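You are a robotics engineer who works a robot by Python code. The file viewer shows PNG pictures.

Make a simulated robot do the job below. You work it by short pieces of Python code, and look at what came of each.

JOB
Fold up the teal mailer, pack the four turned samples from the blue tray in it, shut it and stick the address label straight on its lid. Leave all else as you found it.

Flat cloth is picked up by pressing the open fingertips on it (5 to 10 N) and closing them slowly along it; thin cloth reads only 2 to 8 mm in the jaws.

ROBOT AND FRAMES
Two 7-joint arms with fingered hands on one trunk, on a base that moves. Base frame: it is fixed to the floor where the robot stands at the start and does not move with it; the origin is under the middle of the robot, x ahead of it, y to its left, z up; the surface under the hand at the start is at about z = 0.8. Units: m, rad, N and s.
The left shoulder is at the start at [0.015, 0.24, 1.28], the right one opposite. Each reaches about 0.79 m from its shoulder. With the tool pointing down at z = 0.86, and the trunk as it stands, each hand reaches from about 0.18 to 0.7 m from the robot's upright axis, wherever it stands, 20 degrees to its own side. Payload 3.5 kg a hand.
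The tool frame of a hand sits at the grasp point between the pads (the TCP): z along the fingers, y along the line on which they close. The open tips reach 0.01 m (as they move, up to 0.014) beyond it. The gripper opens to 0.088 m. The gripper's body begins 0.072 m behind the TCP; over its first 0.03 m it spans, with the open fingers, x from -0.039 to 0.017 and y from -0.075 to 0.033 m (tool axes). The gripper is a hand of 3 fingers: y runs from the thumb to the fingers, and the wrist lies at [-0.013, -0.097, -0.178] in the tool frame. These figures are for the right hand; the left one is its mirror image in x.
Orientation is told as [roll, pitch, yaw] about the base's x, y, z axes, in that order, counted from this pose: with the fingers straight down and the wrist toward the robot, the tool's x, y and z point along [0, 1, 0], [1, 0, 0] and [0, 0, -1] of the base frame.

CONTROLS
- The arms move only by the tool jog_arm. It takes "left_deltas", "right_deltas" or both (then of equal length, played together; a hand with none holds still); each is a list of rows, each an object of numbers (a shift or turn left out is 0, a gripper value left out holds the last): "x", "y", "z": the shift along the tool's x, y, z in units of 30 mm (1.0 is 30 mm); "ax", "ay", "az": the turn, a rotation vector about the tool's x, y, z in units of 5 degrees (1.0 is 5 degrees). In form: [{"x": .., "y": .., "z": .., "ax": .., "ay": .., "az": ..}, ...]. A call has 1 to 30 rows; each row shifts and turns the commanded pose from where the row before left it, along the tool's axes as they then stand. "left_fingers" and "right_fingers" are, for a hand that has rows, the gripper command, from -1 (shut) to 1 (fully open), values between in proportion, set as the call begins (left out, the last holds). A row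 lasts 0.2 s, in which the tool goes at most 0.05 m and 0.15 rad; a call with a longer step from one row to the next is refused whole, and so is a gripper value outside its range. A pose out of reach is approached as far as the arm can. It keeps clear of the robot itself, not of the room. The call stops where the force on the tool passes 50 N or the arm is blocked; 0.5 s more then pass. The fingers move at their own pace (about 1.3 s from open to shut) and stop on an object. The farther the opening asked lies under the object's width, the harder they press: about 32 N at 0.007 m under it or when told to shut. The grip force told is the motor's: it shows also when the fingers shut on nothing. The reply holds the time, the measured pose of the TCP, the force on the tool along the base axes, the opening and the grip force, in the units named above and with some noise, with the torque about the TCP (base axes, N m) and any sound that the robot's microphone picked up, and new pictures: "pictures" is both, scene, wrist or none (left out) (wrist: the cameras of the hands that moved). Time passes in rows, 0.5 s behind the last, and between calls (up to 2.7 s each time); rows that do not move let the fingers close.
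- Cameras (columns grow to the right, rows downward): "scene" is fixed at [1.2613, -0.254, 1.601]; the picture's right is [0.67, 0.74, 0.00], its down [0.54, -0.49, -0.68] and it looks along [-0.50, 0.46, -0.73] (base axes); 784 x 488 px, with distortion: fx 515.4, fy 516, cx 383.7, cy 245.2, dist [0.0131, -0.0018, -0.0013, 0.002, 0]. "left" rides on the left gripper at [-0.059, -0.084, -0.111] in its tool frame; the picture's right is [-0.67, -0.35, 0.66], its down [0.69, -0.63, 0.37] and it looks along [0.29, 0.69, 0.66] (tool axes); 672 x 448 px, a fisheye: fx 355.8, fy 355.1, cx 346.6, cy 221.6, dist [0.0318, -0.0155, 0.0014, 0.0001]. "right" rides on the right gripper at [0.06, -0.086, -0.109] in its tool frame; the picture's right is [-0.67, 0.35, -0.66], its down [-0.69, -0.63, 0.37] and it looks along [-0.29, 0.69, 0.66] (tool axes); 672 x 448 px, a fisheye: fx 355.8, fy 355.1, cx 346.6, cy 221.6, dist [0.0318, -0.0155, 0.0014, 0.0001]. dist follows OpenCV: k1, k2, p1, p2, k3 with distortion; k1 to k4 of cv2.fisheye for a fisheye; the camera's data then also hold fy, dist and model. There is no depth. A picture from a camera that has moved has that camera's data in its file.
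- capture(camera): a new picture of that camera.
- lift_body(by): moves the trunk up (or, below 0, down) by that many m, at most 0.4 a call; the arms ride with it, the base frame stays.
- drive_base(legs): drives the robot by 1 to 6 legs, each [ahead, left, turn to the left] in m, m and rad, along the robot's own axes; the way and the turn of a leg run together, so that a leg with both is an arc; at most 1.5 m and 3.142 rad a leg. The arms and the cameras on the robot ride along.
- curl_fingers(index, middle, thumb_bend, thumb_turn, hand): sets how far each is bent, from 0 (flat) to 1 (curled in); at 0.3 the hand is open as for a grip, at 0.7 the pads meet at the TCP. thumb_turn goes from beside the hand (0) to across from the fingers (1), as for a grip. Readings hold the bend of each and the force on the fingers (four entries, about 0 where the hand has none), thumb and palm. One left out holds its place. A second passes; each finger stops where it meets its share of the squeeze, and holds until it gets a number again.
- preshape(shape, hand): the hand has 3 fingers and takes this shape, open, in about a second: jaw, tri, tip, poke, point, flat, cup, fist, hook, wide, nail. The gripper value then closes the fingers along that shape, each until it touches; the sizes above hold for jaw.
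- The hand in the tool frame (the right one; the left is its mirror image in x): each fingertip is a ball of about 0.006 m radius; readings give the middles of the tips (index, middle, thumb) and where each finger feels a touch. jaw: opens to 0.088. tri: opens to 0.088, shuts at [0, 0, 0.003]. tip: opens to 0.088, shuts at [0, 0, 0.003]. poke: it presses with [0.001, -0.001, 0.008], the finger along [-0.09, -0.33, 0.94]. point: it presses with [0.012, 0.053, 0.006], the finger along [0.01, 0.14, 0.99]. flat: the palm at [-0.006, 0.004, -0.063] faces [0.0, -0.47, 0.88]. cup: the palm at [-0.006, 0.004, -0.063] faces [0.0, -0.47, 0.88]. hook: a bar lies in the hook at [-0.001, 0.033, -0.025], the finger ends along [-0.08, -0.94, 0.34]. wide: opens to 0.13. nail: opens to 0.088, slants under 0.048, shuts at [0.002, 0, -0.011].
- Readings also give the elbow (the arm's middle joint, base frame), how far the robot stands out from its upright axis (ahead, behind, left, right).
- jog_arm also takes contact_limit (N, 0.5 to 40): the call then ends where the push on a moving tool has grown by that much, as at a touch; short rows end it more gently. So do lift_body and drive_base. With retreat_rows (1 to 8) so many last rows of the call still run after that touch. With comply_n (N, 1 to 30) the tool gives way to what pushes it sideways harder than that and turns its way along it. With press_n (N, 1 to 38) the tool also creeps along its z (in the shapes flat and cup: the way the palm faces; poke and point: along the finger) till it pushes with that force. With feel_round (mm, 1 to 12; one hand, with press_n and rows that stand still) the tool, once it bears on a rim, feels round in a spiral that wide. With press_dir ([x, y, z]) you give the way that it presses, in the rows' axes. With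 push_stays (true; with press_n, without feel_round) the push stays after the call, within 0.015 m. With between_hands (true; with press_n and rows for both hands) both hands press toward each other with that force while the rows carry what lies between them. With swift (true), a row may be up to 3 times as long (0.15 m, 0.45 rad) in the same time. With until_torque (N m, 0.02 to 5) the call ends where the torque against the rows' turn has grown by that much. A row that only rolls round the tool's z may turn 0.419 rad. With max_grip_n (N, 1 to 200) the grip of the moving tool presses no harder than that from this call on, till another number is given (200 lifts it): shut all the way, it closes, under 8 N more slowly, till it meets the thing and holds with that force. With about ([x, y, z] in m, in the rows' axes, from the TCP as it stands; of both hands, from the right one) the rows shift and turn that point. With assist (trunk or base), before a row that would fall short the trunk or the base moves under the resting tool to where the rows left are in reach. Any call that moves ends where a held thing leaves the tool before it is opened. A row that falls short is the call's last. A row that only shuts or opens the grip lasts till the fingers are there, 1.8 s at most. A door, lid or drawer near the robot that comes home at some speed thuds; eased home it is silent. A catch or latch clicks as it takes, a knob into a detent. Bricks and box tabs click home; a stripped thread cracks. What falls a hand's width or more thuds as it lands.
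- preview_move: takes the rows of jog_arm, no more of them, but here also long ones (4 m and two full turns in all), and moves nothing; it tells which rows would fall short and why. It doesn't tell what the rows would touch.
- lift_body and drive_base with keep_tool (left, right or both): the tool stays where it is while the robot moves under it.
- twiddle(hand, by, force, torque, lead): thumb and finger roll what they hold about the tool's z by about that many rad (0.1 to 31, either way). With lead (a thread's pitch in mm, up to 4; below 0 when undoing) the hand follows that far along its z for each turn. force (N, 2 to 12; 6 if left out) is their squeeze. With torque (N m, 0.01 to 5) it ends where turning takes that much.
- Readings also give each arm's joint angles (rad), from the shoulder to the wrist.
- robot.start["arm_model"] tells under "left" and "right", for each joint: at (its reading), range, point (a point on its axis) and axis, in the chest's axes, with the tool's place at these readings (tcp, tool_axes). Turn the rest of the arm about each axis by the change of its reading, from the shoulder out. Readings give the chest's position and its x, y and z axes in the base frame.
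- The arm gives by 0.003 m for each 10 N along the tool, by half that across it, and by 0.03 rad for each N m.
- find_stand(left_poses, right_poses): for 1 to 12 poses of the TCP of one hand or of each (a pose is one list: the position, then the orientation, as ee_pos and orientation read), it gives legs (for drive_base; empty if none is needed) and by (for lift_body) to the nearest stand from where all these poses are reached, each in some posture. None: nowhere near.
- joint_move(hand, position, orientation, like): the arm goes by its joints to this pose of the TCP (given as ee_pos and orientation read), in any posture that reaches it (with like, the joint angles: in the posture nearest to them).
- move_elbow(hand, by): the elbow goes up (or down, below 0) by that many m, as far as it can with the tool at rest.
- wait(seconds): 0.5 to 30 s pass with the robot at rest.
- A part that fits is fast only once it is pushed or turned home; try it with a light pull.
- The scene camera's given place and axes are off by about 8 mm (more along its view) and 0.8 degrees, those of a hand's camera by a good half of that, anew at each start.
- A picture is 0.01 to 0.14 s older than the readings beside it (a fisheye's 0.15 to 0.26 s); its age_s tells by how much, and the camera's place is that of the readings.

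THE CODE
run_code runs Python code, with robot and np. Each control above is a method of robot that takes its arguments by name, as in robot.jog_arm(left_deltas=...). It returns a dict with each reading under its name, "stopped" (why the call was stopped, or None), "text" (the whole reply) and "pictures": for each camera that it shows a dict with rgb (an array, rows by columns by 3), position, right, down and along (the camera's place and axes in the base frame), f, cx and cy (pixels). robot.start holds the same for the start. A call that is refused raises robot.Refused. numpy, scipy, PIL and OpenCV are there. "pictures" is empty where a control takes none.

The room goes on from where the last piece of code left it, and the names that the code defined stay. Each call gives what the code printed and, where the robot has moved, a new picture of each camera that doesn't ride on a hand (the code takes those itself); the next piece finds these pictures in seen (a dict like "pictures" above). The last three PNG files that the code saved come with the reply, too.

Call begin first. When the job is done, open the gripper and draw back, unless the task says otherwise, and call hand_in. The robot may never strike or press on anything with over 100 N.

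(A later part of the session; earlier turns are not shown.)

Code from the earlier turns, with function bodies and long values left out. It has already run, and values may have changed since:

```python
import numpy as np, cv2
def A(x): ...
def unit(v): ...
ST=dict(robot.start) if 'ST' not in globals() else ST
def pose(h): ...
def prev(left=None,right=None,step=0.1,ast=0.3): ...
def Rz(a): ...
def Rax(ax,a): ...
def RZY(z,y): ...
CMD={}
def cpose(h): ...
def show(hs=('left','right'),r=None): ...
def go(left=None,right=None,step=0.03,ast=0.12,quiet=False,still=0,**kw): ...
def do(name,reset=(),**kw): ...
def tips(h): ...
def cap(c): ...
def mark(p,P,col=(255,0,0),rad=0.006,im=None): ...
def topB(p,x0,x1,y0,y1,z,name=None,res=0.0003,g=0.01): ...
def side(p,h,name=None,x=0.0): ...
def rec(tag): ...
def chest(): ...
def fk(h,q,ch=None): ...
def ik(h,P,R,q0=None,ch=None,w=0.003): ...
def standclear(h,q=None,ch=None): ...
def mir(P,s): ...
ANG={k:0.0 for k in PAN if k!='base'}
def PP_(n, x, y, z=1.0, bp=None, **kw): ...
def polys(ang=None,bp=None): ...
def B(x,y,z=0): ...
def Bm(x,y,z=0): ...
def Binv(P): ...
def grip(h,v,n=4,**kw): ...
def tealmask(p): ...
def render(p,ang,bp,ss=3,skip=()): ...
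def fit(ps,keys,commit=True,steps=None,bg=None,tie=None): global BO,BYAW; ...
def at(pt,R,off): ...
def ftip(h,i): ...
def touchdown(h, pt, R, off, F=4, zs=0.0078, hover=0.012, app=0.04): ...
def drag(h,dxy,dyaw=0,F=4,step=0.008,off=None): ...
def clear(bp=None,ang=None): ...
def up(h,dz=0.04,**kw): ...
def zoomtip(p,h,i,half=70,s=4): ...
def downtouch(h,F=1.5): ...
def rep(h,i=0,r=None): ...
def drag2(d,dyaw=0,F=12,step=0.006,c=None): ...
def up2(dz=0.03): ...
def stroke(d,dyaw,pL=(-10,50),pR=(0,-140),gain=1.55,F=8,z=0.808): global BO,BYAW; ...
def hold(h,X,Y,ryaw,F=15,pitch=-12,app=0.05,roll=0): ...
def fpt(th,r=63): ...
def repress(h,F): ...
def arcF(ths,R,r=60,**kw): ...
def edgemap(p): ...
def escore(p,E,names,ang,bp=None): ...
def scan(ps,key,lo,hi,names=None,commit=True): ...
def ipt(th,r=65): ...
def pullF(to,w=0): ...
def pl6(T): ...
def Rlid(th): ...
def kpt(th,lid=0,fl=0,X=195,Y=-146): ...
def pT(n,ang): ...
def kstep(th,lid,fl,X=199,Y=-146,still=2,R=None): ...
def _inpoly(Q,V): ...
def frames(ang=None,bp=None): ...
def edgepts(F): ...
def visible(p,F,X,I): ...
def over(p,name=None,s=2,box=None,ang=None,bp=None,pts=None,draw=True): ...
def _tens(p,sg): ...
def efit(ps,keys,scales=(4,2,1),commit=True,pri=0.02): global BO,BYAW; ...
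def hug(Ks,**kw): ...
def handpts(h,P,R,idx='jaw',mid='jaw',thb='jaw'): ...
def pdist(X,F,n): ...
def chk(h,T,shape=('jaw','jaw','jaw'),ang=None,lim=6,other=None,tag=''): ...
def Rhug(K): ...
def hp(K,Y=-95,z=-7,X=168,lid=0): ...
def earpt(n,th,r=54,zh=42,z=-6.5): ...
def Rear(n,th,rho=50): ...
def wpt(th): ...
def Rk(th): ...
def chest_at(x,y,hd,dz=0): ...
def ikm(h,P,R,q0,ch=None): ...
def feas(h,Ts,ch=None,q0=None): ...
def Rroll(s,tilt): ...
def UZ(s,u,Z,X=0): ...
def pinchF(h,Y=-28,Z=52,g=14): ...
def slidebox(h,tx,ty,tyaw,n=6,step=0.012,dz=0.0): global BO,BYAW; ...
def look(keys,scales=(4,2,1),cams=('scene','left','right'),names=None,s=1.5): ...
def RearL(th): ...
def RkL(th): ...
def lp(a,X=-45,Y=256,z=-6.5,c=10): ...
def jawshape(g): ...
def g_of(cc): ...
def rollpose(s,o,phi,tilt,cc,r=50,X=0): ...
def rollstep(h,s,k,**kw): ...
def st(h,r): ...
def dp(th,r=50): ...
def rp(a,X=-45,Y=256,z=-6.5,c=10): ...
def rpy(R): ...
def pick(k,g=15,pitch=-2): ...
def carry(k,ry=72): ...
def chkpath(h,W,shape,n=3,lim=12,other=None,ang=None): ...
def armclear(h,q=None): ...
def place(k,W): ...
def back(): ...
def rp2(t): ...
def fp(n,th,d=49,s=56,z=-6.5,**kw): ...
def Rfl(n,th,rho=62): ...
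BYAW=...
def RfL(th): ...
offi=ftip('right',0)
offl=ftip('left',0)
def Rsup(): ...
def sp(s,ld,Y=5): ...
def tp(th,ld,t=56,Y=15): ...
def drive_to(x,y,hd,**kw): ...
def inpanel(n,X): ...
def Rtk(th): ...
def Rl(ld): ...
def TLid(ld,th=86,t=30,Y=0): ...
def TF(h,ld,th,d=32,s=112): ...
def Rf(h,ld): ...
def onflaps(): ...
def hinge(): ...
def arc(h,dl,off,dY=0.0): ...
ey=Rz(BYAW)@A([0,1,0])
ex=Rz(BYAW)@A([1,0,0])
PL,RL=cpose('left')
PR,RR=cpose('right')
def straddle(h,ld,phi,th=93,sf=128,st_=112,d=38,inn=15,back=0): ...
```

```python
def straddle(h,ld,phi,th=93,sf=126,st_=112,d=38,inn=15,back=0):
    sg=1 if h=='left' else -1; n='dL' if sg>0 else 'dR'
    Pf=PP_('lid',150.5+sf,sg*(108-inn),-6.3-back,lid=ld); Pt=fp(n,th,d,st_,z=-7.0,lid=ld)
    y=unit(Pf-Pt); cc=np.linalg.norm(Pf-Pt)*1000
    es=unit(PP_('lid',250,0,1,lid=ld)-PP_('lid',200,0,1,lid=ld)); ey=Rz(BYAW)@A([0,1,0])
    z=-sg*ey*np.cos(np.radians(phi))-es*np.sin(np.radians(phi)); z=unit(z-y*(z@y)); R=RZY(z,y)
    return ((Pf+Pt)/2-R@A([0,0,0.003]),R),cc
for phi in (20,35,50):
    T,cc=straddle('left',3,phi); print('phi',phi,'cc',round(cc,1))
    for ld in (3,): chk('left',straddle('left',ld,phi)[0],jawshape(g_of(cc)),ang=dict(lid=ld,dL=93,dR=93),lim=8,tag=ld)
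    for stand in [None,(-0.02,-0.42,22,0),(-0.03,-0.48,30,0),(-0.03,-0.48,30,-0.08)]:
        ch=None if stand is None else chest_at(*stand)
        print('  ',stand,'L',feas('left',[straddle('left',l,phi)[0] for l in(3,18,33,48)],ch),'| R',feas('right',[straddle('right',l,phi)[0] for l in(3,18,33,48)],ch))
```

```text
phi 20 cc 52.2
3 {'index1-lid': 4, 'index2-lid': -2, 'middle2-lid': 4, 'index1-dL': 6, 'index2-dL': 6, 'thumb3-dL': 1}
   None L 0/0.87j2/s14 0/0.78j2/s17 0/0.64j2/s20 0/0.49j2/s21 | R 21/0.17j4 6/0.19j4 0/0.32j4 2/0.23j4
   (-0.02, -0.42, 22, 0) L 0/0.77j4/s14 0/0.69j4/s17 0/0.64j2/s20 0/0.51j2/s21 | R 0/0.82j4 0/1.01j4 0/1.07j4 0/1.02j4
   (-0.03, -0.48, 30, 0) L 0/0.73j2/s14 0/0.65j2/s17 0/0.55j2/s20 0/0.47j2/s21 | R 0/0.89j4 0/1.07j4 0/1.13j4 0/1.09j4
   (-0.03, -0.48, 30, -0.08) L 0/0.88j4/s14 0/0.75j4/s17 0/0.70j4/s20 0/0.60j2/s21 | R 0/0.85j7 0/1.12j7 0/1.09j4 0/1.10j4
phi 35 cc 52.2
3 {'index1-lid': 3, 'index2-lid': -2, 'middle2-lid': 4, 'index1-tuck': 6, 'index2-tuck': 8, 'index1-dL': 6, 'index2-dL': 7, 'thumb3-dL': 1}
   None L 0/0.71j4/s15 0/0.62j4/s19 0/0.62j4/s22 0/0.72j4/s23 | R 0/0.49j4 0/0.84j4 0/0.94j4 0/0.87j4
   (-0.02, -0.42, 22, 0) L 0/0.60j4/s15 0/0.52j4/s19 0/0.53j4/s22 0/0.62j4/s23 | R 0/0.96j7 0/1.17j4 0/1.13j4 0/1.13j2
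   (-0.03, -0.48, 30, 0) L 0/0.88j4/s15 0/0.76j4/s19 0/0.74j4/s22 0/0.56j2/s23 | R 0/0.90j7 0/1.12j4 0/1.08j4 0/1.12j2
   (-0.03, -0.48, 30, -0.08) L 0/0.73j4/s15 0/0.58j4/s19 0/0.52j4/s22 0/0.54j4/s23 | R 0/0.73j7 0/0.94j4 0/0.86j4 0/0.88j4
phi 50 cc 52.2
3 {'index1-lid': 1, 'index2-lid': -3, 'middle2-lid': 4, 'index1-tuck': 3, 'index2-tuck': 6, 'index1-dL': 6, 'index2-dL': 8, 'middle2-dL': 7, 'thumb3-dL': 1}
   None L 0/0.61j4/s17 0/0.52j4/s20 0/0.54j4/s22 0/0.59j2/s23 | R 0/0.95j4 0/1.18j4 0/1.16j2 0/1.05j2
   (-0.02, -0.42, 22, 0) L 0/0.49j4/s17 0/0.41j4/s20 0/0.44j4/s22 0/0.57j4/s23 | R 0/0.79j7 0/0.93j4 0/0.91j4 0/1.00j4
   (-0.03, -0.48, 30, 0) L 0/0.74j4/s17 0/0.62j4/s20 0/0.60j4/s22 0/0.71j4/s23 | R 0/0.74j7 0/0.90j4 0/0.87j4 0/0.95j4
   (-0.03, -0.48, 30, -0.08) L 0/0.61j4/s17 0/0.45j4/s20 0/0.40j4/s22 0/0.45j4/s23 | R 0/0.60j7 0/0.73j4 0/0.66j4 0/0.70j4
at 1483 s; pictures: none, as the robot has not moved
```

```python
PL,RL=cpose('left'); PR,RR=cpose('right')
r=go(left=(PL+0.03*ey+[0,0,0.02],RL),right=(PR-0.03*ey+[0,0,0.02],RR),step=0.02,quiet=True); assert not r['short']
for h in('left','right'): do('preshape',shape='jaw',hand=h)
g1=g_of(70)
r=go(left=cpose('left'),right=cpose('right'),left_fingers=g1,right_fingers=g1,still=5)
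print(ST['left_fingertips'],ST['right_fingertips'])
PHI=38; kw=dict(inn=18,sf=126,st_=112,d=38)
TLs,cc=straddle('left',3,PHI,**kw); TRs,_=straddle('right',3,PHI,**kw); print(cc)
WL=[(TLs[0]+0.075*ey,TLs[1]),(TLs[0]+0.03*ey,TLs[1])]; WR=[(TRs[0]-0.065*ey-0.02*ex,TRs[1]),(TRs[0]-0.03*ey,TRs[1])]
wl=chkpath('left',WL,jawshape(g1),lim=15); wr=chkpath('right',WR,jawshape(g1),lim=15)
print(feas('left',WL+[TLs])); print(feas('right',WR+[TRs])); prev(left=WL+[TLs]); prev(right=WR+[TRs])
```

```text
left p [0.2385, -0.1535, 0.9599] o [-52.1 -10.   18.4] F [-0.2, -0.8, 0.1] T [0.04, 0.0, 0.01] op 0.0572 gf 0.0 ff [0.0, 0.1, 0.0, 0.0, 0.0, 0.0] elb [-0.184, 0.0509, 1.0592]
right p [0.491, -0.4993, 0.9575] o [ 52.1 -10.1  48.5] F [0.0, -0.9, -0.3] T [-0.01, -0.03, 0.01] op 0.0608 gf 0.1 ff [0.0, 0.0, 0.0, 0.1, 0.1, 0.0] elb [0.2703, -0.7583, 1.1481]
[[-0.0046, 0.0355, 0.0031], [0.0093, 0.0353, 0.0036], [-0.0002, -0.0358, 0.0016]] [[0.0055, 0.0349, 0.0042], [-0.0091, 0.0346, 0.0031], [-0.0003, -0.036, 0.0031]]
53.45514216088085
{'index1-lid': (13, 1), 'index2-lid': (6, 1), 'index1-dL': (13, 1), 'index2-dL': (6, 1), 'thumb3-dL': (10, 1)}
{'index2-lid': (6, 1), 'index2-dR': (6, 1), 'index1-lid': (13, 1), 'index1-dR': (13, 1), 'thumb3-dR': (10, 1)}
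0/0.62j4/s14 0/0.67j4/s15 0/0.71j4/s16
4/0.21j4 3/0.21j4 0/0.53j4
every row is in reach
left fingertips at the last pose, as now bent (base frame): [[0.419, -0.183, 1.006], [0.42, -0.173, 0.997], [0.353, -0.189, 0.98]]
right hand would fall short: row 2, 3 (row 2: the arm is stretched; short by 0.006 m and 0.017 rad; another posture of the arm reaches the last pose; with assist the robot looks for a place from which the rows are in reach)
right fingertips at the last pose, as now bent (base frame): [[0.519, -0.316, 1.005], [0.53, -0.318, 0.997], [0.495, -0.378, 0.979]]
at 1488 s; pictures: scene
```

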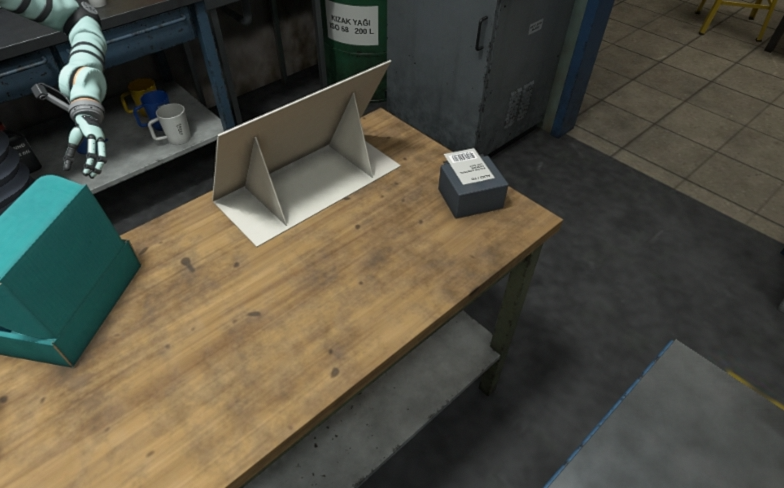

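```python
r=go(left=WL[0],step=0.02); assert not r['short']
r=drive_to(-0.035,-0.41,19,keep_tool='both'); show(); print(standclear('left'))
print(feas('left',[WL[1],TLs]+[straddle('left',l,PHI,**kw)[0] for l in (20,35,50)])); print(feas('right',WR+[TRs]+[straddle('right',l,PHI,**kw)[0] for l in (20,35,50)]))
r=go(left=WL[:1],right=WR[:1],step=0.02); assert not r['short']
ps=look(['x','y','yaw','lid','dL','dR','tuck'],scales=(4,2,1))
```

```text
left p [0.3405, -0.1221, 0.9935] o [-42.6 -19.3   8.3] F [-1.2, 0.5, 0.3] T [-0.02, 0.0, 0.02] op 0.0572 gf 0.0 ff [0.0, 0.0, 0.0, 0.0, 0.0, 0.0] elb [-0.0747, 0.0993, 1.1149]
[-0.0331, -0.412, 0.329] None
left p [0.3409, -0.1231, 0.9925] o [-42.8 -19.4   8.5] F [-0.5, 0.5, 1.2] T [0.01, 0.0, -0.01] op 0.0572 gf 0.0 ff [0.1, 0.1, 0.0, 0.1, 0.0, 0.0] elb [-0.0742, 0.095, 1.1293]
right p [0.4902, -0.4993, 0.9568] o [ 52.1 -10.   48.8] F [0.9, 1.0, 0.6] T [0.02, 0.05, 0.0] op 0.0608 gf 0.1 ff [0.0, 0.0, 0.0, 0.0, 0.0, 0.0] elb [0.2926, -0.8082, 1.1521]
0.138
0/0.56j4/s15 0/0.59j4/s16 0/0.49j4/s20 0/0.50j4/s22 0/0.60j4/s23
0/0.88j4 0/0.89j4 0/1.00j4 0/1.23j2 0/1.19j4 0/1.11j2
left p [0.3395, -0.1216, 0.9933] o [-42.8 -19.4   8.5] F [-0.8, 0.0, -0.5] T [-0.01, -0.02, -0.02] op 0.0572 gf 0.1 ff [0.0, 0.0, 0.1, 0.1, 0.0, 0.0] elb [-0.0719, 0.095, 1.1331]
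right p [0.5349, -0.4123, 0.9949] o [ 43.  -19.5  64.9] F [0.1, 0.0, -1.1] T [0.04, 0.0, 0.0] op 0.0608 gf 0.0 ff [0.0, 0.0, 0.0, 0.0, 0.0, 0.0] elb [0.3484, -0.7097, 1.1612]
efit [ 0.4086 -0.2959] 36.5 {'lid': 1.9, 'dL': 74.0, 'dR': 70.8, 'tuck': 66.1} 2043
at 1494 s; pictures: scene, s.png, l.png, r.png
```

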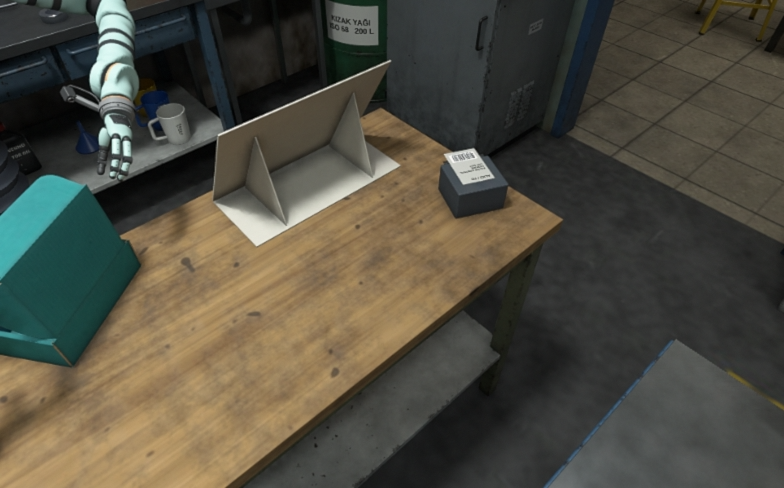

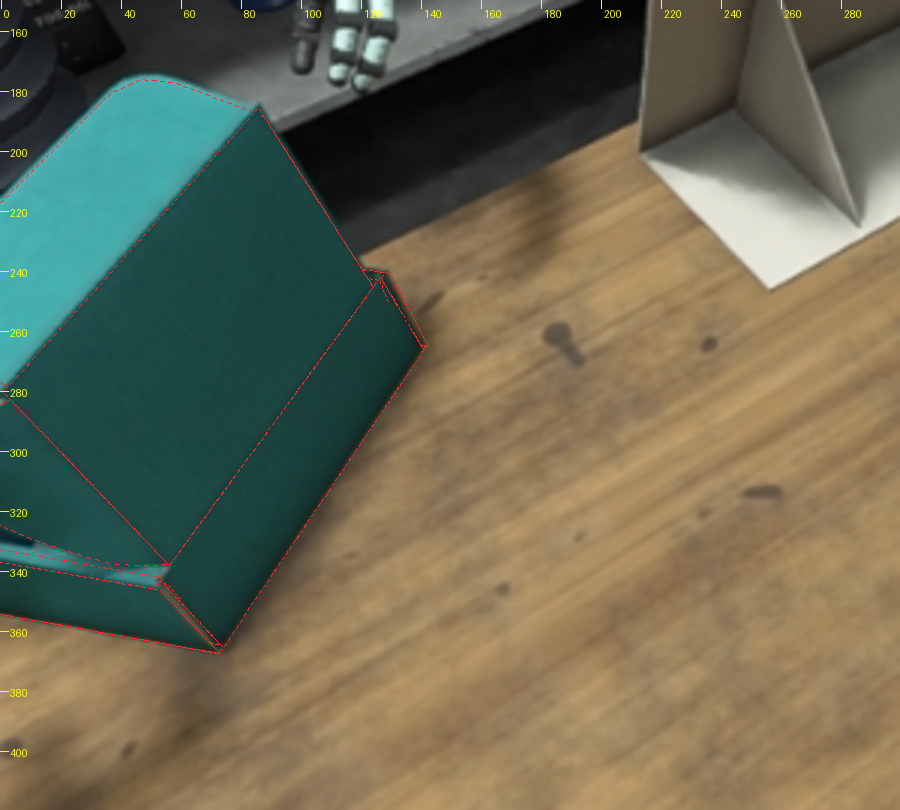

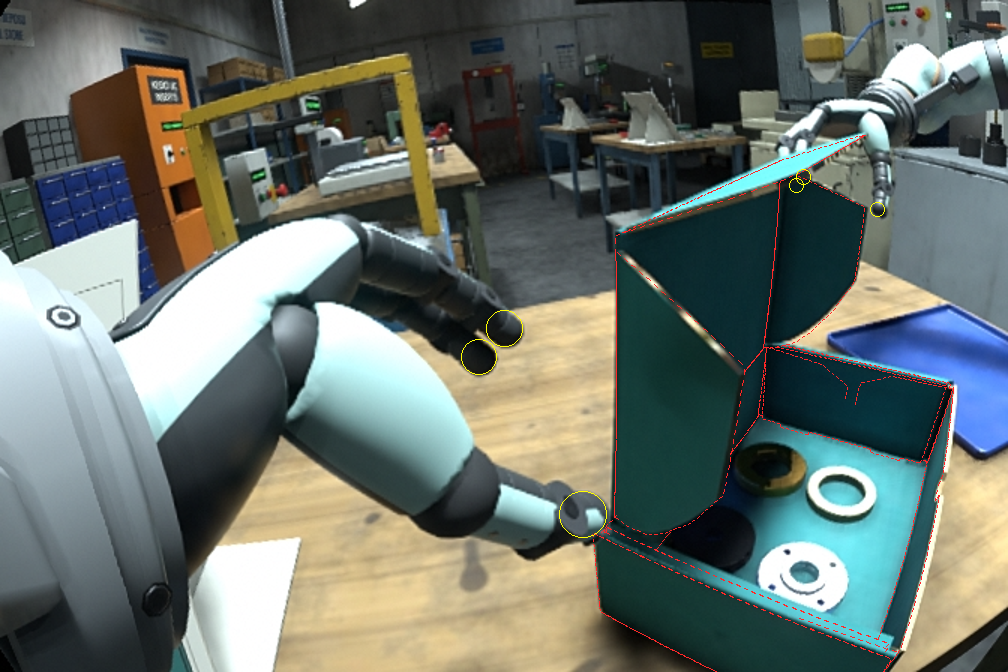

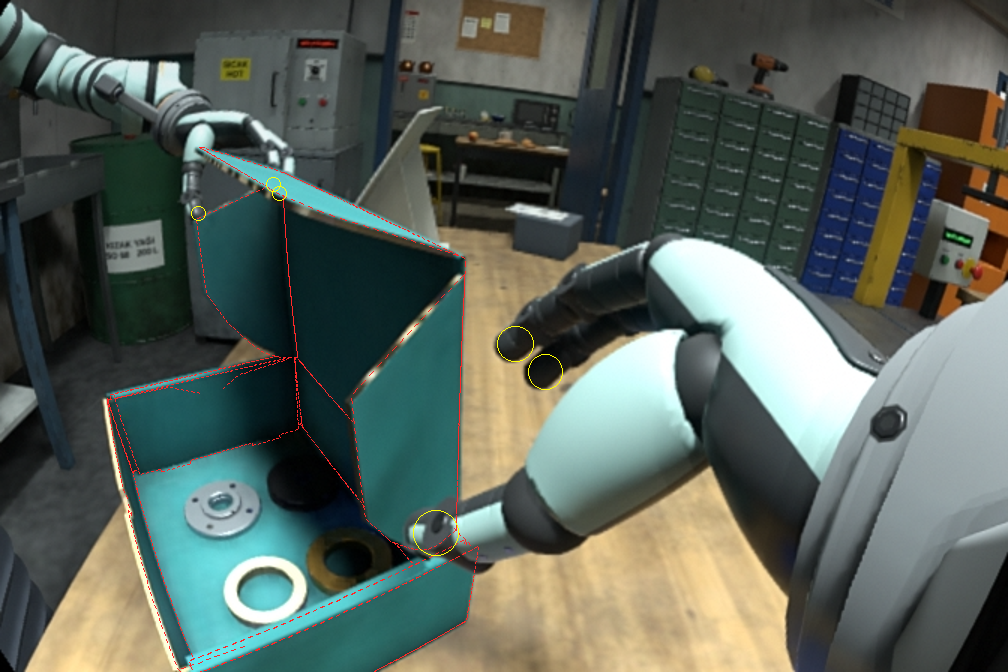

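```python
ey=Rz(BYAW)@A([0,1,0]); ex=Rz(BYAW)@A([1,0,0])
kw=dict(inn=18,sf=126,st_=112,d=38,th=90)
TLs,cc=straddle('left',2,PHI,**kw); TRs,_=straddle('right',2,PHI,**kw); print(cc)
def both():
    for h in('left','right'):
        print(h[0],(Binv(tips(h))*1000).round().tolist(),'ff',ST[h+'_finger forces'],'F',(A(ST[h+'_contact_force'])@Rz(BYAW)).round(1))
r=go(left=(TLs[0]+0.03*ey,TLs[1]),right=(TRs[0]-0.03*ey,TRs[1]),step=0.012,quiet=True); both()
r=go(left=(TLs[0]+0.001*ey,TLs[1]),right=(TRs[0]-0.001*ey,TRs[1]),step=0.005,quiet=True); both()
g2=g_of(cc+1)
r=go(left=cpose('left'),right=cpose('right'),left_fingers=g2,right_fingers=g2,still=4,quiet=True); both()
ANG.update(dL=88,dR=88)
ps=look(['x','y','yaw','lid','dL','dR','tuck'],scales=(4,2,1))
```

```text
54.07485552454114
l [[78.0, 114.0, 206.0], [85.0, 121.0, 197.0], [22.0, 152.0, 182.0]] ff [0.0, 0.0, 0.0, 0.1, 0.0, 0.1] F [ 0.1 -0.6  0.6]
r [[78.0, -112.0, 206.0], [86.0, -121.0, 197.0], [24.0, -150.0, 180.0]] ff [0.0, 0.1, 0.0, 0.0, 0.0, 0.0] F [0.4 0.8 0.4]
l [[76.0, 84.0, 206.0], [83.0, 91.0, 196.0], [20.0, 122.0, 181.0]] ff [0.0, 0.0, 0.1, 0.0, 0.7, 0.1] F [0.4 1.3 1. ]
r [[77.0, -83.0, 206.0], [85.0, -92.0, 197.0], [22.0, -122.0, 180.0]] ff [0.0, 0.0, 0.0, 0.1, 0.7, 0.0] F [-0.6 -0.8 -1.1]
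  >> stopped in row 1 (right hand): the held thing left the tool; the commanded pose is now the measured one
l [[60.0, 95.0, 202.0], [66.0, 104.0, 193.0], [43.0, 111.0, 192.0]] ff [4.6, 0.0, 0.0, 0.0, 6.1, 0.1] F [-0.6  2.9  1.4]
r [[72.0, -87.0, 205.0], [79.0, -95.0, 195.0], [26.0, -119.0, 182.0]] ff [0.1, 0.0, 0.1, 0.0, 0.7, 0.1] F [ 0.7 -1.1 -0.3]
efit [ 0.4091 -0.2956] 37.0 {'lid': 6.8, 'dL': 96.9, 'dR': 84.6, 'tuck': 66.4} 1653
at 1500 s; pictures: scene, s.png, l.png, r.png
```

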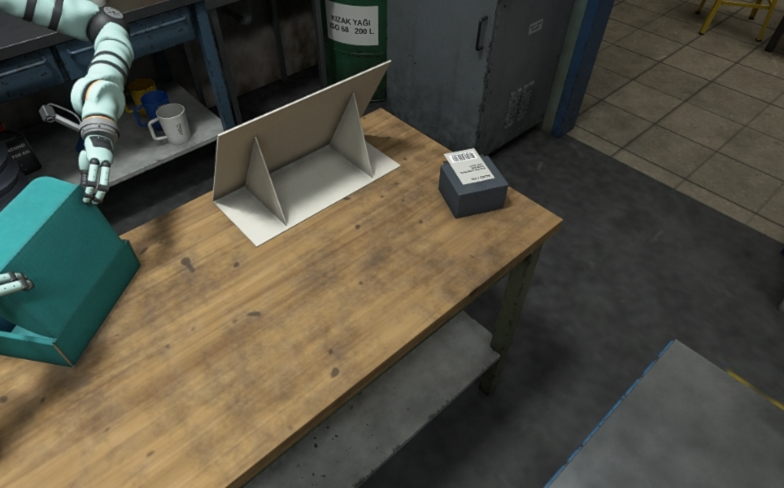

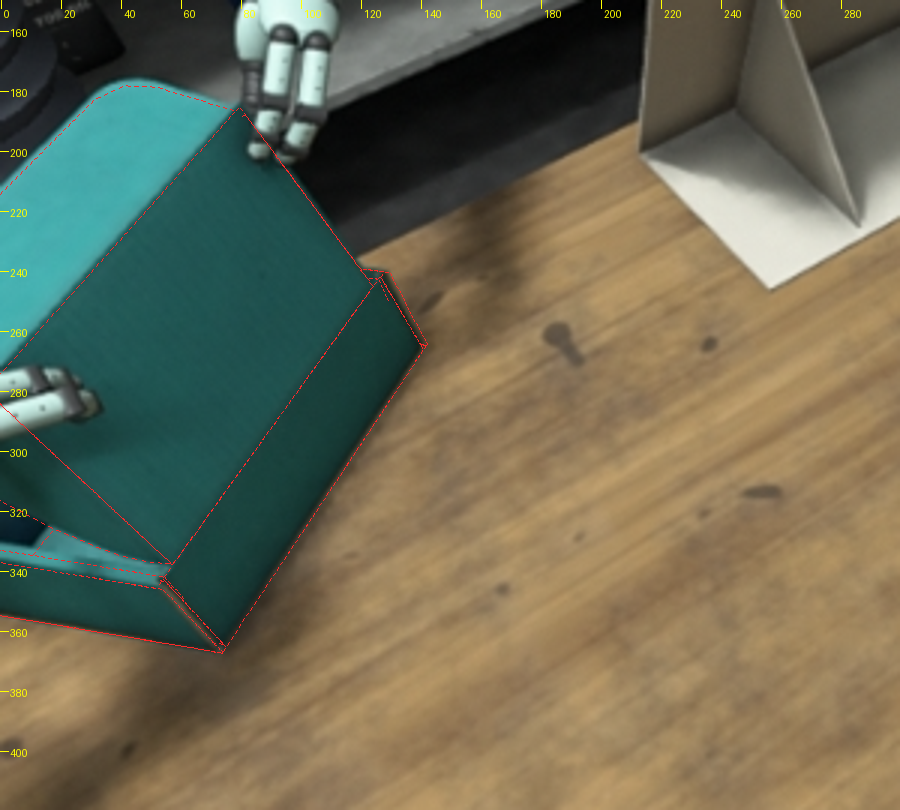

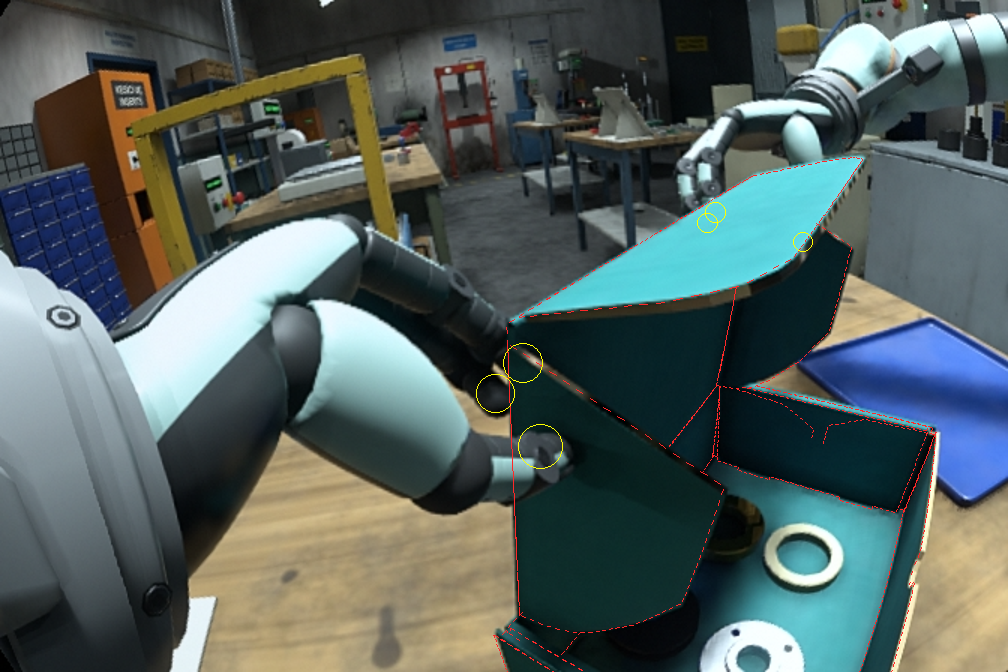

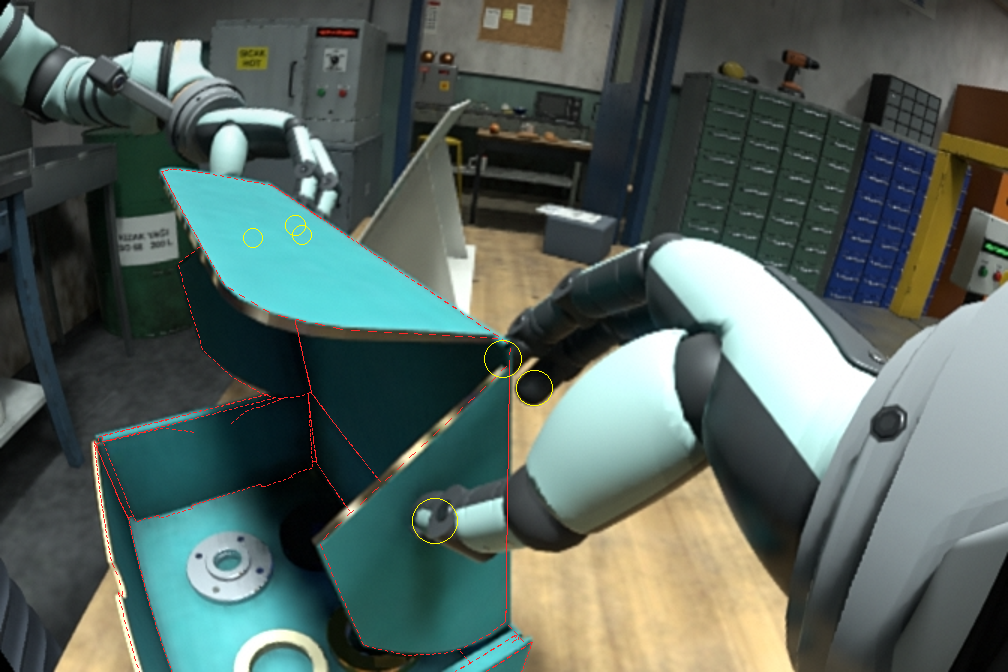

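```python
def onp():
    for h,n,sg in(('left','dL',1),('right','dR',-1)):
        t=tips(h); print(h[0],'idx on lid',inpanel('lid',t[0])-[150.5,0,0],'thumb on flap',inpanel(n,t[2])-[150.5,108*sg,0],'op',ST[h+'_opening'],'gf',ST[h+'_gripper_force'])
both(); onp()
PR,RR=pose('right'); CMD['right']=(PR,RR); CMD['left']=pose('left')
r=go(right=(PR-0.008*ex+0.004*ey,RR),step=0.003,quiet=True,still=1); both()
ps=look(['x','y','yaw','lid','dL','dR','tuck'],scales=(2,1)); onp()
```

```text
l [[62.0, 94.0, 201.0], [69.0, 101.0, 192.0], [42.0, 113.0, 190.0]] ff [0.4, 0.0, 0.1, 0.0, 2.6, 0.0] F [0.6 2.9 1.7]
r [[69.0, -88.0, 204.0], [78.0, -96.0, 195.0], [24.0, -119.0, 182.0]] ff [0.1, 0.1, 0.0, 0.0, 1.3, 0.0] F [-0.3 -2.2  0.4]
l idx on lid [127.3  93.5  -6. ] thumb on flap [119.5  14.5  -6.1] op 0.021 gf 1.3
r idx on lid [129.  -87.9 -13.2] thumb on flap [114.8 -35.1  -6.9] op 0.047 gf 0.1
l [[71.0, 88.0, 201.0], [79.0, 95.0, 192.0], [27.0, 120.0, 181.0]] ff [0.1, 0.0, 0.0, 0.1, 0.6, 0.1] F [-0.1  1.1 -0.4]
r [[63.0, -84.0, 202.0], [71.0, -92.0, 193.0], [21.0, -113.0, 182.0]] ff [0.0, 0.0, 0.1, 0.0, 1.8, 0.0] F [ 0.3 -1.   0.2]
efit [ 0.408  -0.2956] 37.0 {'lid': 8.5, 'dL': 83.7, 'dR': 91.5, 'tuck': 66.7} 1647
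l idx on lid [126.   87.6 -18.4] thumb on flap [112.2  29.1  -7.4] op 0.0456 gf 0.1
r idx on lid [128.6 -84.5 -11.2] thumb on flap [116.5 -32.7  -6. ] op 0.0424 gf 0.0
at 1502 s; pictures: scene, s.png, l.png, r.png
```

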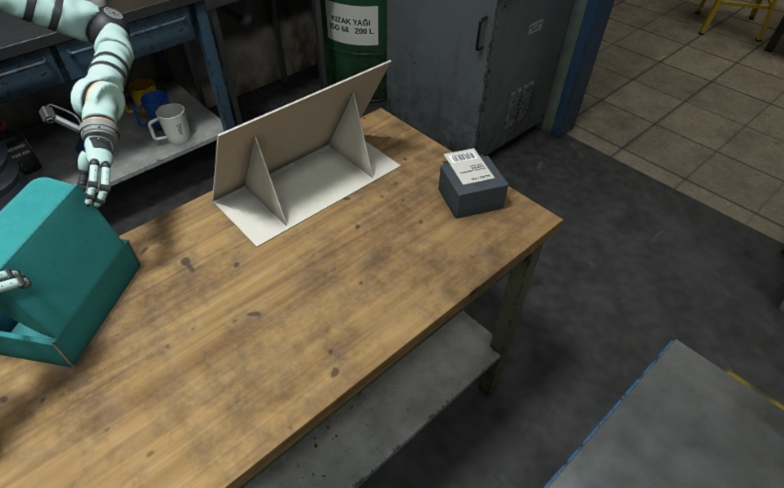

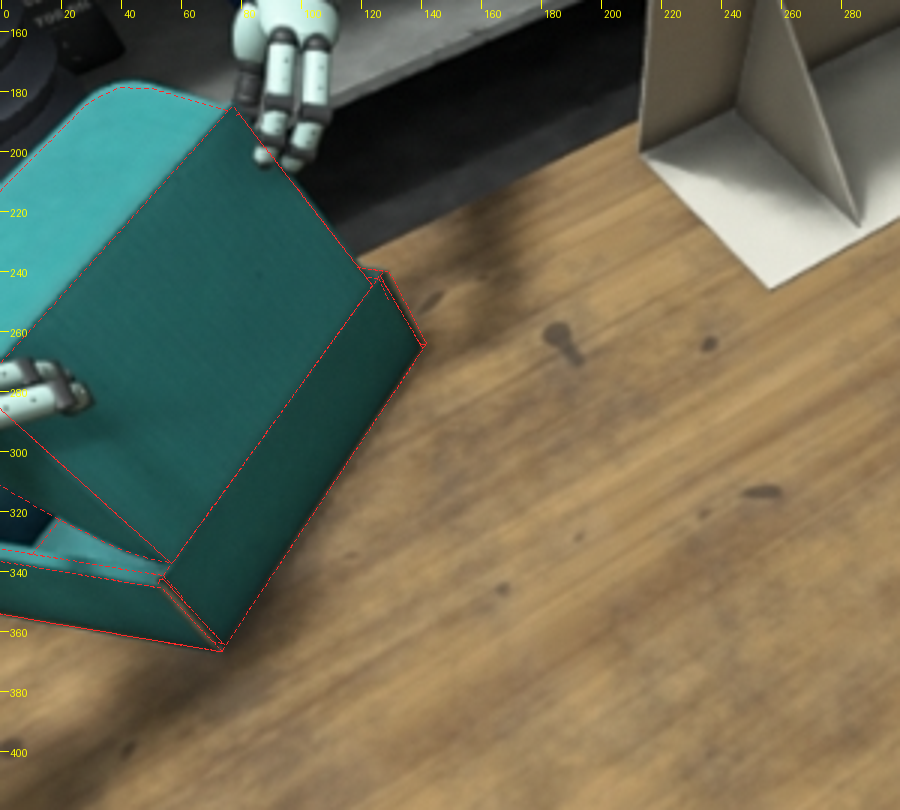

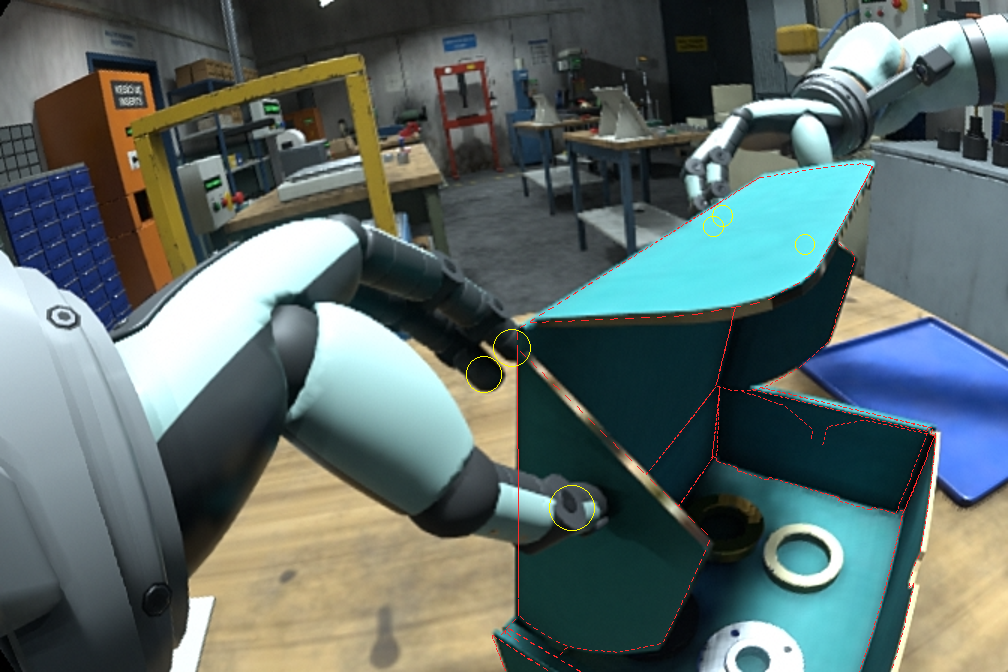

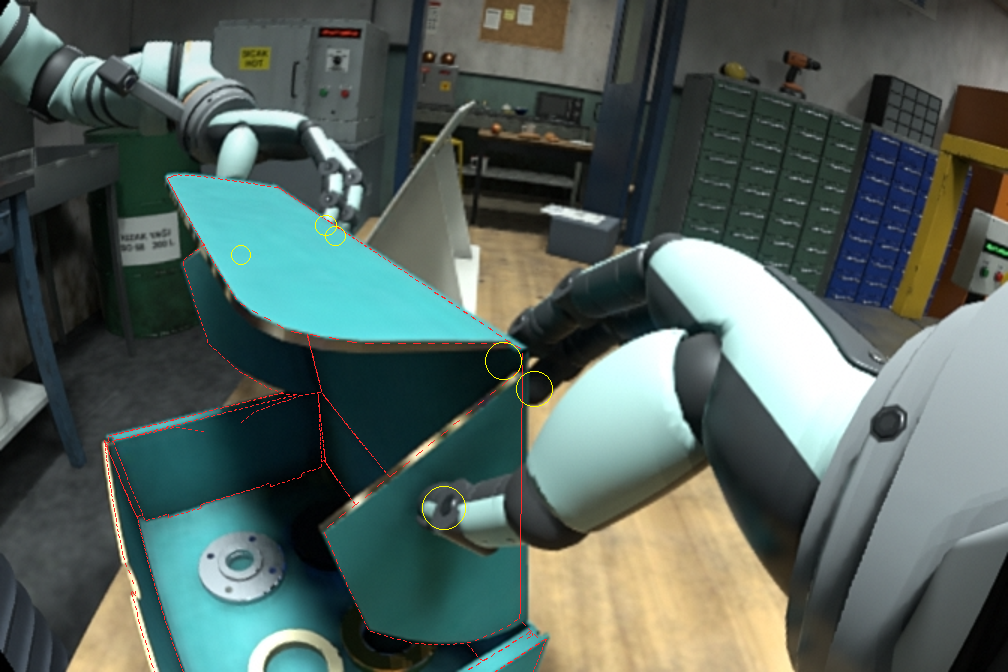

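```python
ey=Rz(BYAW)@A([0,1,0]); ex=Rz(BYAW)@A([1,0,0])
PL,RL=cpose('left')
r=go(left=(PL-0.008*ex-0.006*ey,RL),step=0.003,quiet=True,still=1); both()
def rot(h,dl,dY=0.0):
    P,R=cpose(h); c=hinge(); ey=Rz(BYAW)@A([0,1,0]); Q=Rax(-ey,dl)
    return (c+Q@(P-c)+dY*ey,Q@R)
for k in range(4):
    r=go(left=rot('left',5.5),right=rot('right',5.5),step=0.004,ast=0.035,quiet=True,still=1); print(k); both()
    if r['short'] or r['stopped']: break
ANG.update(lid=8.5+5.5*(k+1)-3,dL=90,dR=90)
ps=look(['x','y','yaw','lid','dL','dR','tuck'],scales=(4,2,1)); onp()
```

```text
l [[62.0, 81.0, 202.0], [70.0, 87.0, 193.0], [22.0, 111.0, 182.0]] ff [0.1, 0.0, 0.0, 0.0, 1.4, 0.0] F [1.  1.4 1. ]
r [[64.0, -84.0, 203.0], [72.0, -92.0, 194.0], [21.0, -115.0, 182.0]] ff [0.1, 0.0, 0.0, 0.1, 1.4, 0.0] F [-0.1 -2.1  0.3]
0
l [[51.0, 80.0, 200.0], [59.0, 88.0, 192.0], [10.0, 111.0, 177.0]] ff [0.1, 0.0, 0.0, 0.0, 1.0, 0.0] F [1.1 1.7 0.5]
r [[50.0, -85.0, 201.0], [59.0, -93.0, 193.0], [11.0, -115.0, 179.0]] ff [0.1, 0.0, 0.0, 0.1, 1.4, 0.0] F [ 1.  -1.7  0.8]
1
l [[39.0, 80.0, 198.0], [48.0, 88.0, 191.0], [0.0, 112.0, 170.0]] ff [0.7, 0.1, 0.1, 0.1, 1.3, 0.1] F [0.6 1.7 1.6]
r [[40.0, -87.0, 199.0], [48.0, -94.0, 191.0], [0.0, -116.0, 170.0]] ff [0.4, 0.0, 0.0, 0.1, 1.2, 0.0] F [ 1.3 -1.3  1.3]
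2
l [[26.0, 81.0, 194.0], [37.0, 88.0, 188.0], [-8.0, 112.0, 162.0]] ff [1.1, 0.0, 0.1, 0.0, 1.4, 0.0] F [0.7 1.9 0.4]
r [[28.0, -86.0, 194.0], [37.0, -94.0, 187.0], [-7.0, -115.0, 163.0]] ff [0.8, 0.0, 0.0, 0.1, 1.4, 0.1] F [ 1.  -1.4  1.2]
3
l [[15.0, 82.0, 189.0], [26.0, 88.0, 183.0], [-17.0, 110.0, 154.0]] ff [1.3, 0.0, 0.0, 0.0, 1.0, 0.0] F [1.6 0.3 1.2]
r [[14.0, -87.0, 189.0], [24.0, -95.0, 183.0], [-19.0, -116.0, 153.0]] ff [1.0, 0.0, 0.0, 0.0, 1.4, 0.0] F [ 0.7 -1.4  0.6]
efit [ 0.4079 -0.2955] 36.9 {'lid': 27.4, 'dL': 93.2, 'dR': 91.6, 'tuck': 67.3} 1408
l idx on lid [129.6  81.5  -2.9] thumb on flap [115.6  39.2  -4.7] op 0.0425 gf 0.0
r idx on lid [129.9 -87.4  -2.1] thumb on flap [115.1 -42.   -8.5] op 0.0426 gf 0.1
at 1509 s; pictures: scene, s.png, l.png, r.png
```

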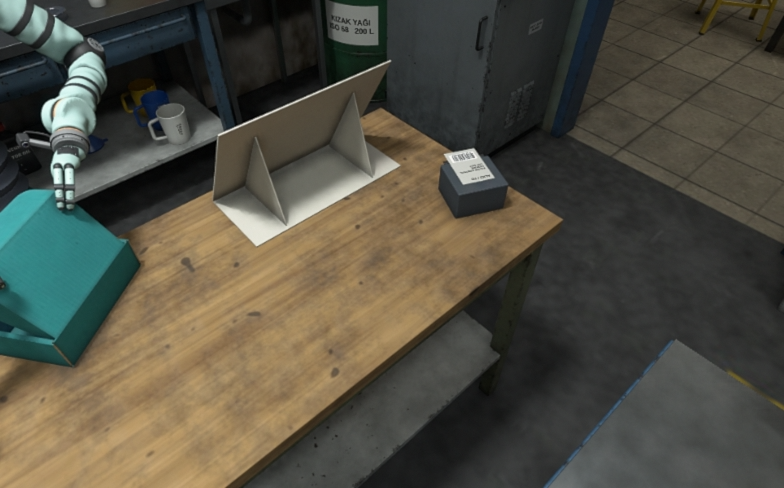

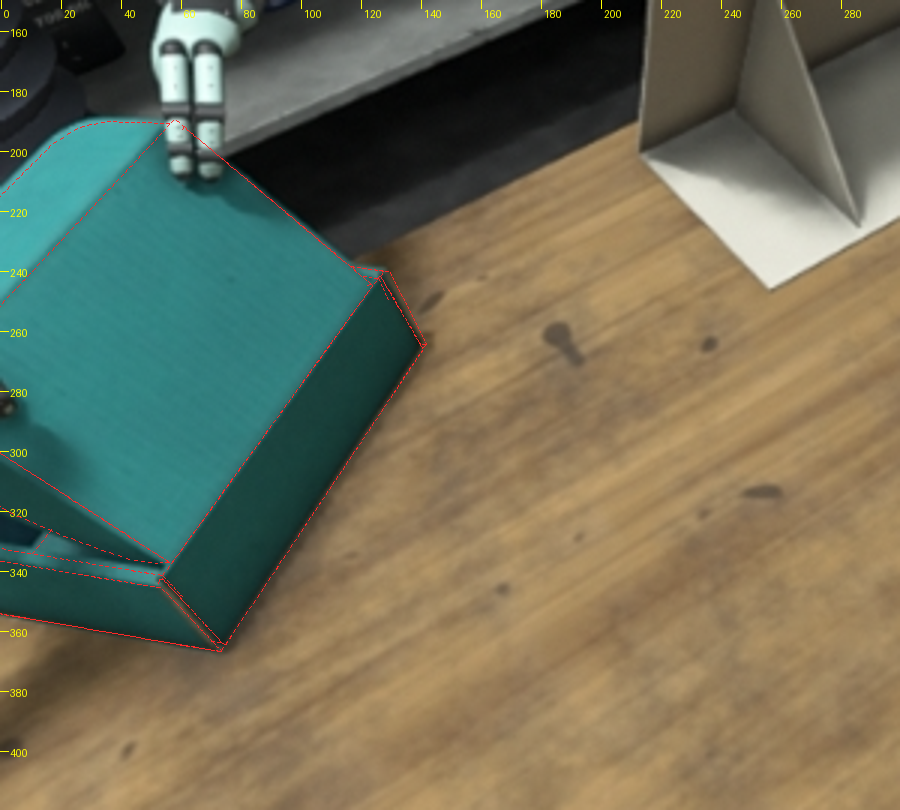

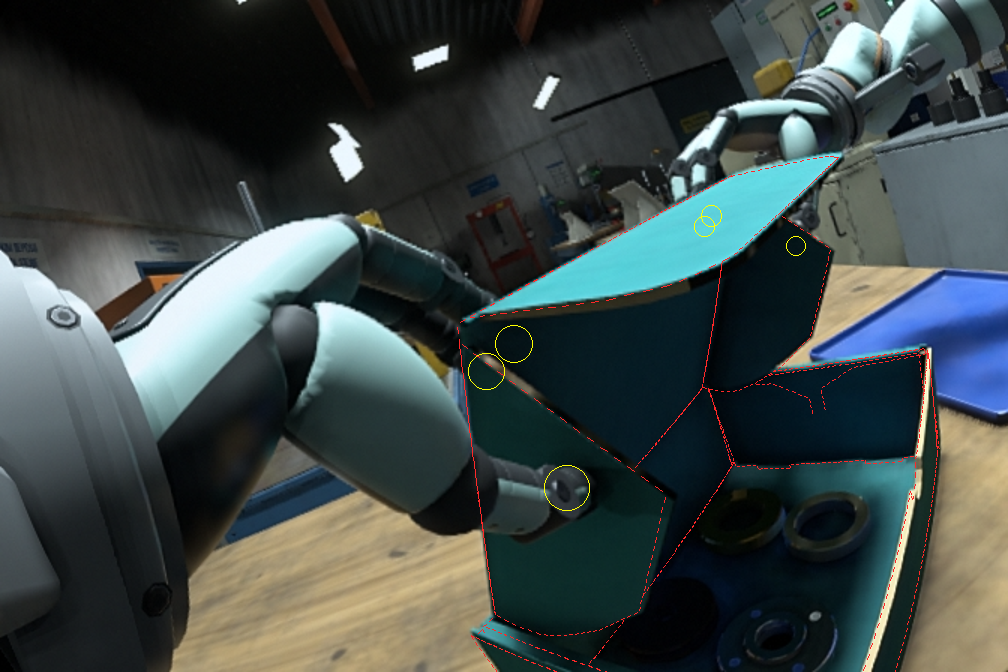

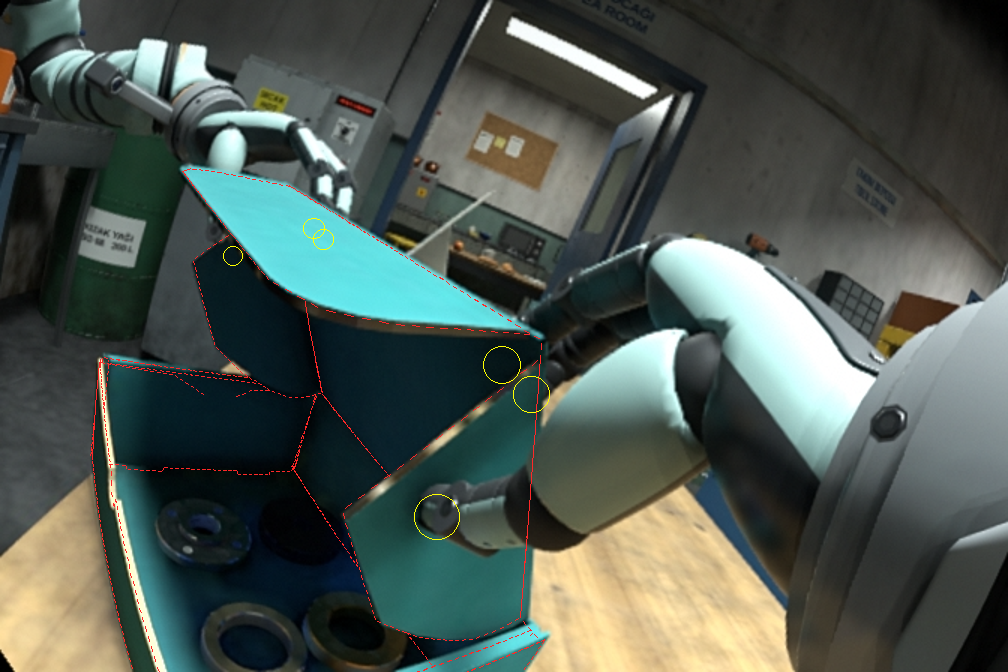

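```python
for h in('left','right'):
    T=rot(h,27.5); chk(h,T,jawshape(g2),ang=dict(lid=54),lim=15); print(feas(h,[T]))
for k in range(5):
    r=go(left=rot('left',5.5,0.0003),right=rot('right',5.5,-0.0002),step=0.004,ast=0.035,quiet=True,still=1); print(k); both()
    if r['short'] or r['stopped']: break
ANG.update(lid=27+5.5*(k+1),dL=90,dR=90)
ps=look(['x','y','yaw','lid','dL','dR','tuck'],scales=(4,2,1)); onp()
```

```text
{'index0-lid': 11, 'index1-lid': 2, 'index2-lid': -3, 'middle1-lid': 10, 'middle2-lid': 4, 'index0-tuck': 11, 'index1-tuck': 5, 'index2-tuck': 5, 'index1-dL': 13, 'middle1-dL': 14, 'middle2-dL': 14, 'thumb2-dL': 8, 'thumb3-dL': -2}
0/0.61j4/s24
 {'index0-lid': 10, 'index1-lid': 1, 'index2-lid': -4, 'middle1-lid': 9, 'middle2-lid': 3, 'index0-tuck': 10, 'index1-tuck': 4, 'index2-tuck': 6, 'index0-dR': 13, 'index1-dR': 9, 'index2-dR': 11, 'middle1-dR': 11, 'middle2-dR': 10, 'thumb2-dR': 11, 'thumb3-dR': 0}
0/1.09j2
0
l [[2.0, 82.0, 185.0], [14.0, 88.0, 180.0], [-26.0, 111.0, 146.0]] ff [1.2, 0.1, 0.0, 0.0, 1.4, 0.0] F [0.1 1.  0. ]
r [[3.0, -87.0, 184.0], [15.0, -94.0, 179.0], [-25.0, -115.0, 145.0]] ff [0.4, 0.0, 0.0, 0.0, 1.5, 0.1] F [-0.3 -1.8  1.2]
1
l [[-7.0, 79.0, 177.0], [4.0, 88.0, 174.0], [-32.0, 110.0, 136.0]] ff [1.2, 0.0, 0.0, 0.0, 1.0, 0.0] F [-0.1  1.3  0.6]
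r [[-6.0, -88.0, 176.0], [6.0, -96.0, 172.0], [-30.0, -117.0, 135.0]] ff [0.6, 0.1, 0.0, 0.0, 1.3, 0.0] F [-0.6 -1.3  1.5]
2
l [[-15.0, 82.0, 167.0], [-3.0, 89.0, 165.0], [-36.0, 111.0, 124.0]] ff [1.2, 0.0, 0.1, 0.1, 1.0, 0.1] F [0.6 0.6 1.6]
r [[-16.0, -87.0, 168.0], [-3.0, -95.0, 166.0], [-35.0, -116.0, 125.0]] ff [0.8, 0.0, 0.0, 0.1, 1.3, 0.1] F [-0.6 -1.1  0.9]
3
l [[-25.0, 83.0, 160.0], [-13.0, 90.0, 159.0], [-42.0, 113.0, 116.0]] ff [1.3, 0.0, 0.0, 0.0, 0.9, 0.0] F [0.9 0.6 0.2]
r [[-23.0, -89.0, 158.0], [-11.0, -96.0, 158.0], [-40.0, -117.0, 114.0]] ff [0.6, 0.0, 0.0, 0.1, 1.4, 0.0] F [0.  0.  0.2]
4
l [[-33.0, 82.0, 149.0], [-21.0, 89.0, 150.0], [-45.0, 112.0, 104.0]] ff [1.2, 0.1, 0.0, 0.0, 1.2, 0.1] F [0.4 0.3 0.7]
r [[-30.0, -88.0, 150.0], [-18.0, -96.0, 149.0], [-43.0, -118.0, 103.0]] ff [0.5, 0.0, 0.1, 0.0, 1.0, 0.1] F [-0.6 -0.1  0.4]
efit [ 0.406  -0.2962] 37.4 {'lid': 54.3, 'dL': 91.2, 'dR': 83.5, 'tuck': 67.5} 1192
l idx on lid [129.3  81.5  -3.2] thumb on flap [114.4  38.4  -3.7] op 0.0425 gf 0.1
r idx on lid [128.1 -88.7  -4.9] thumb on flap [113.1 -41.5  -4.5] op 0.0428 gf 0.0
at 1517 s; pictures: scene, s.png, l.png, r.png
```

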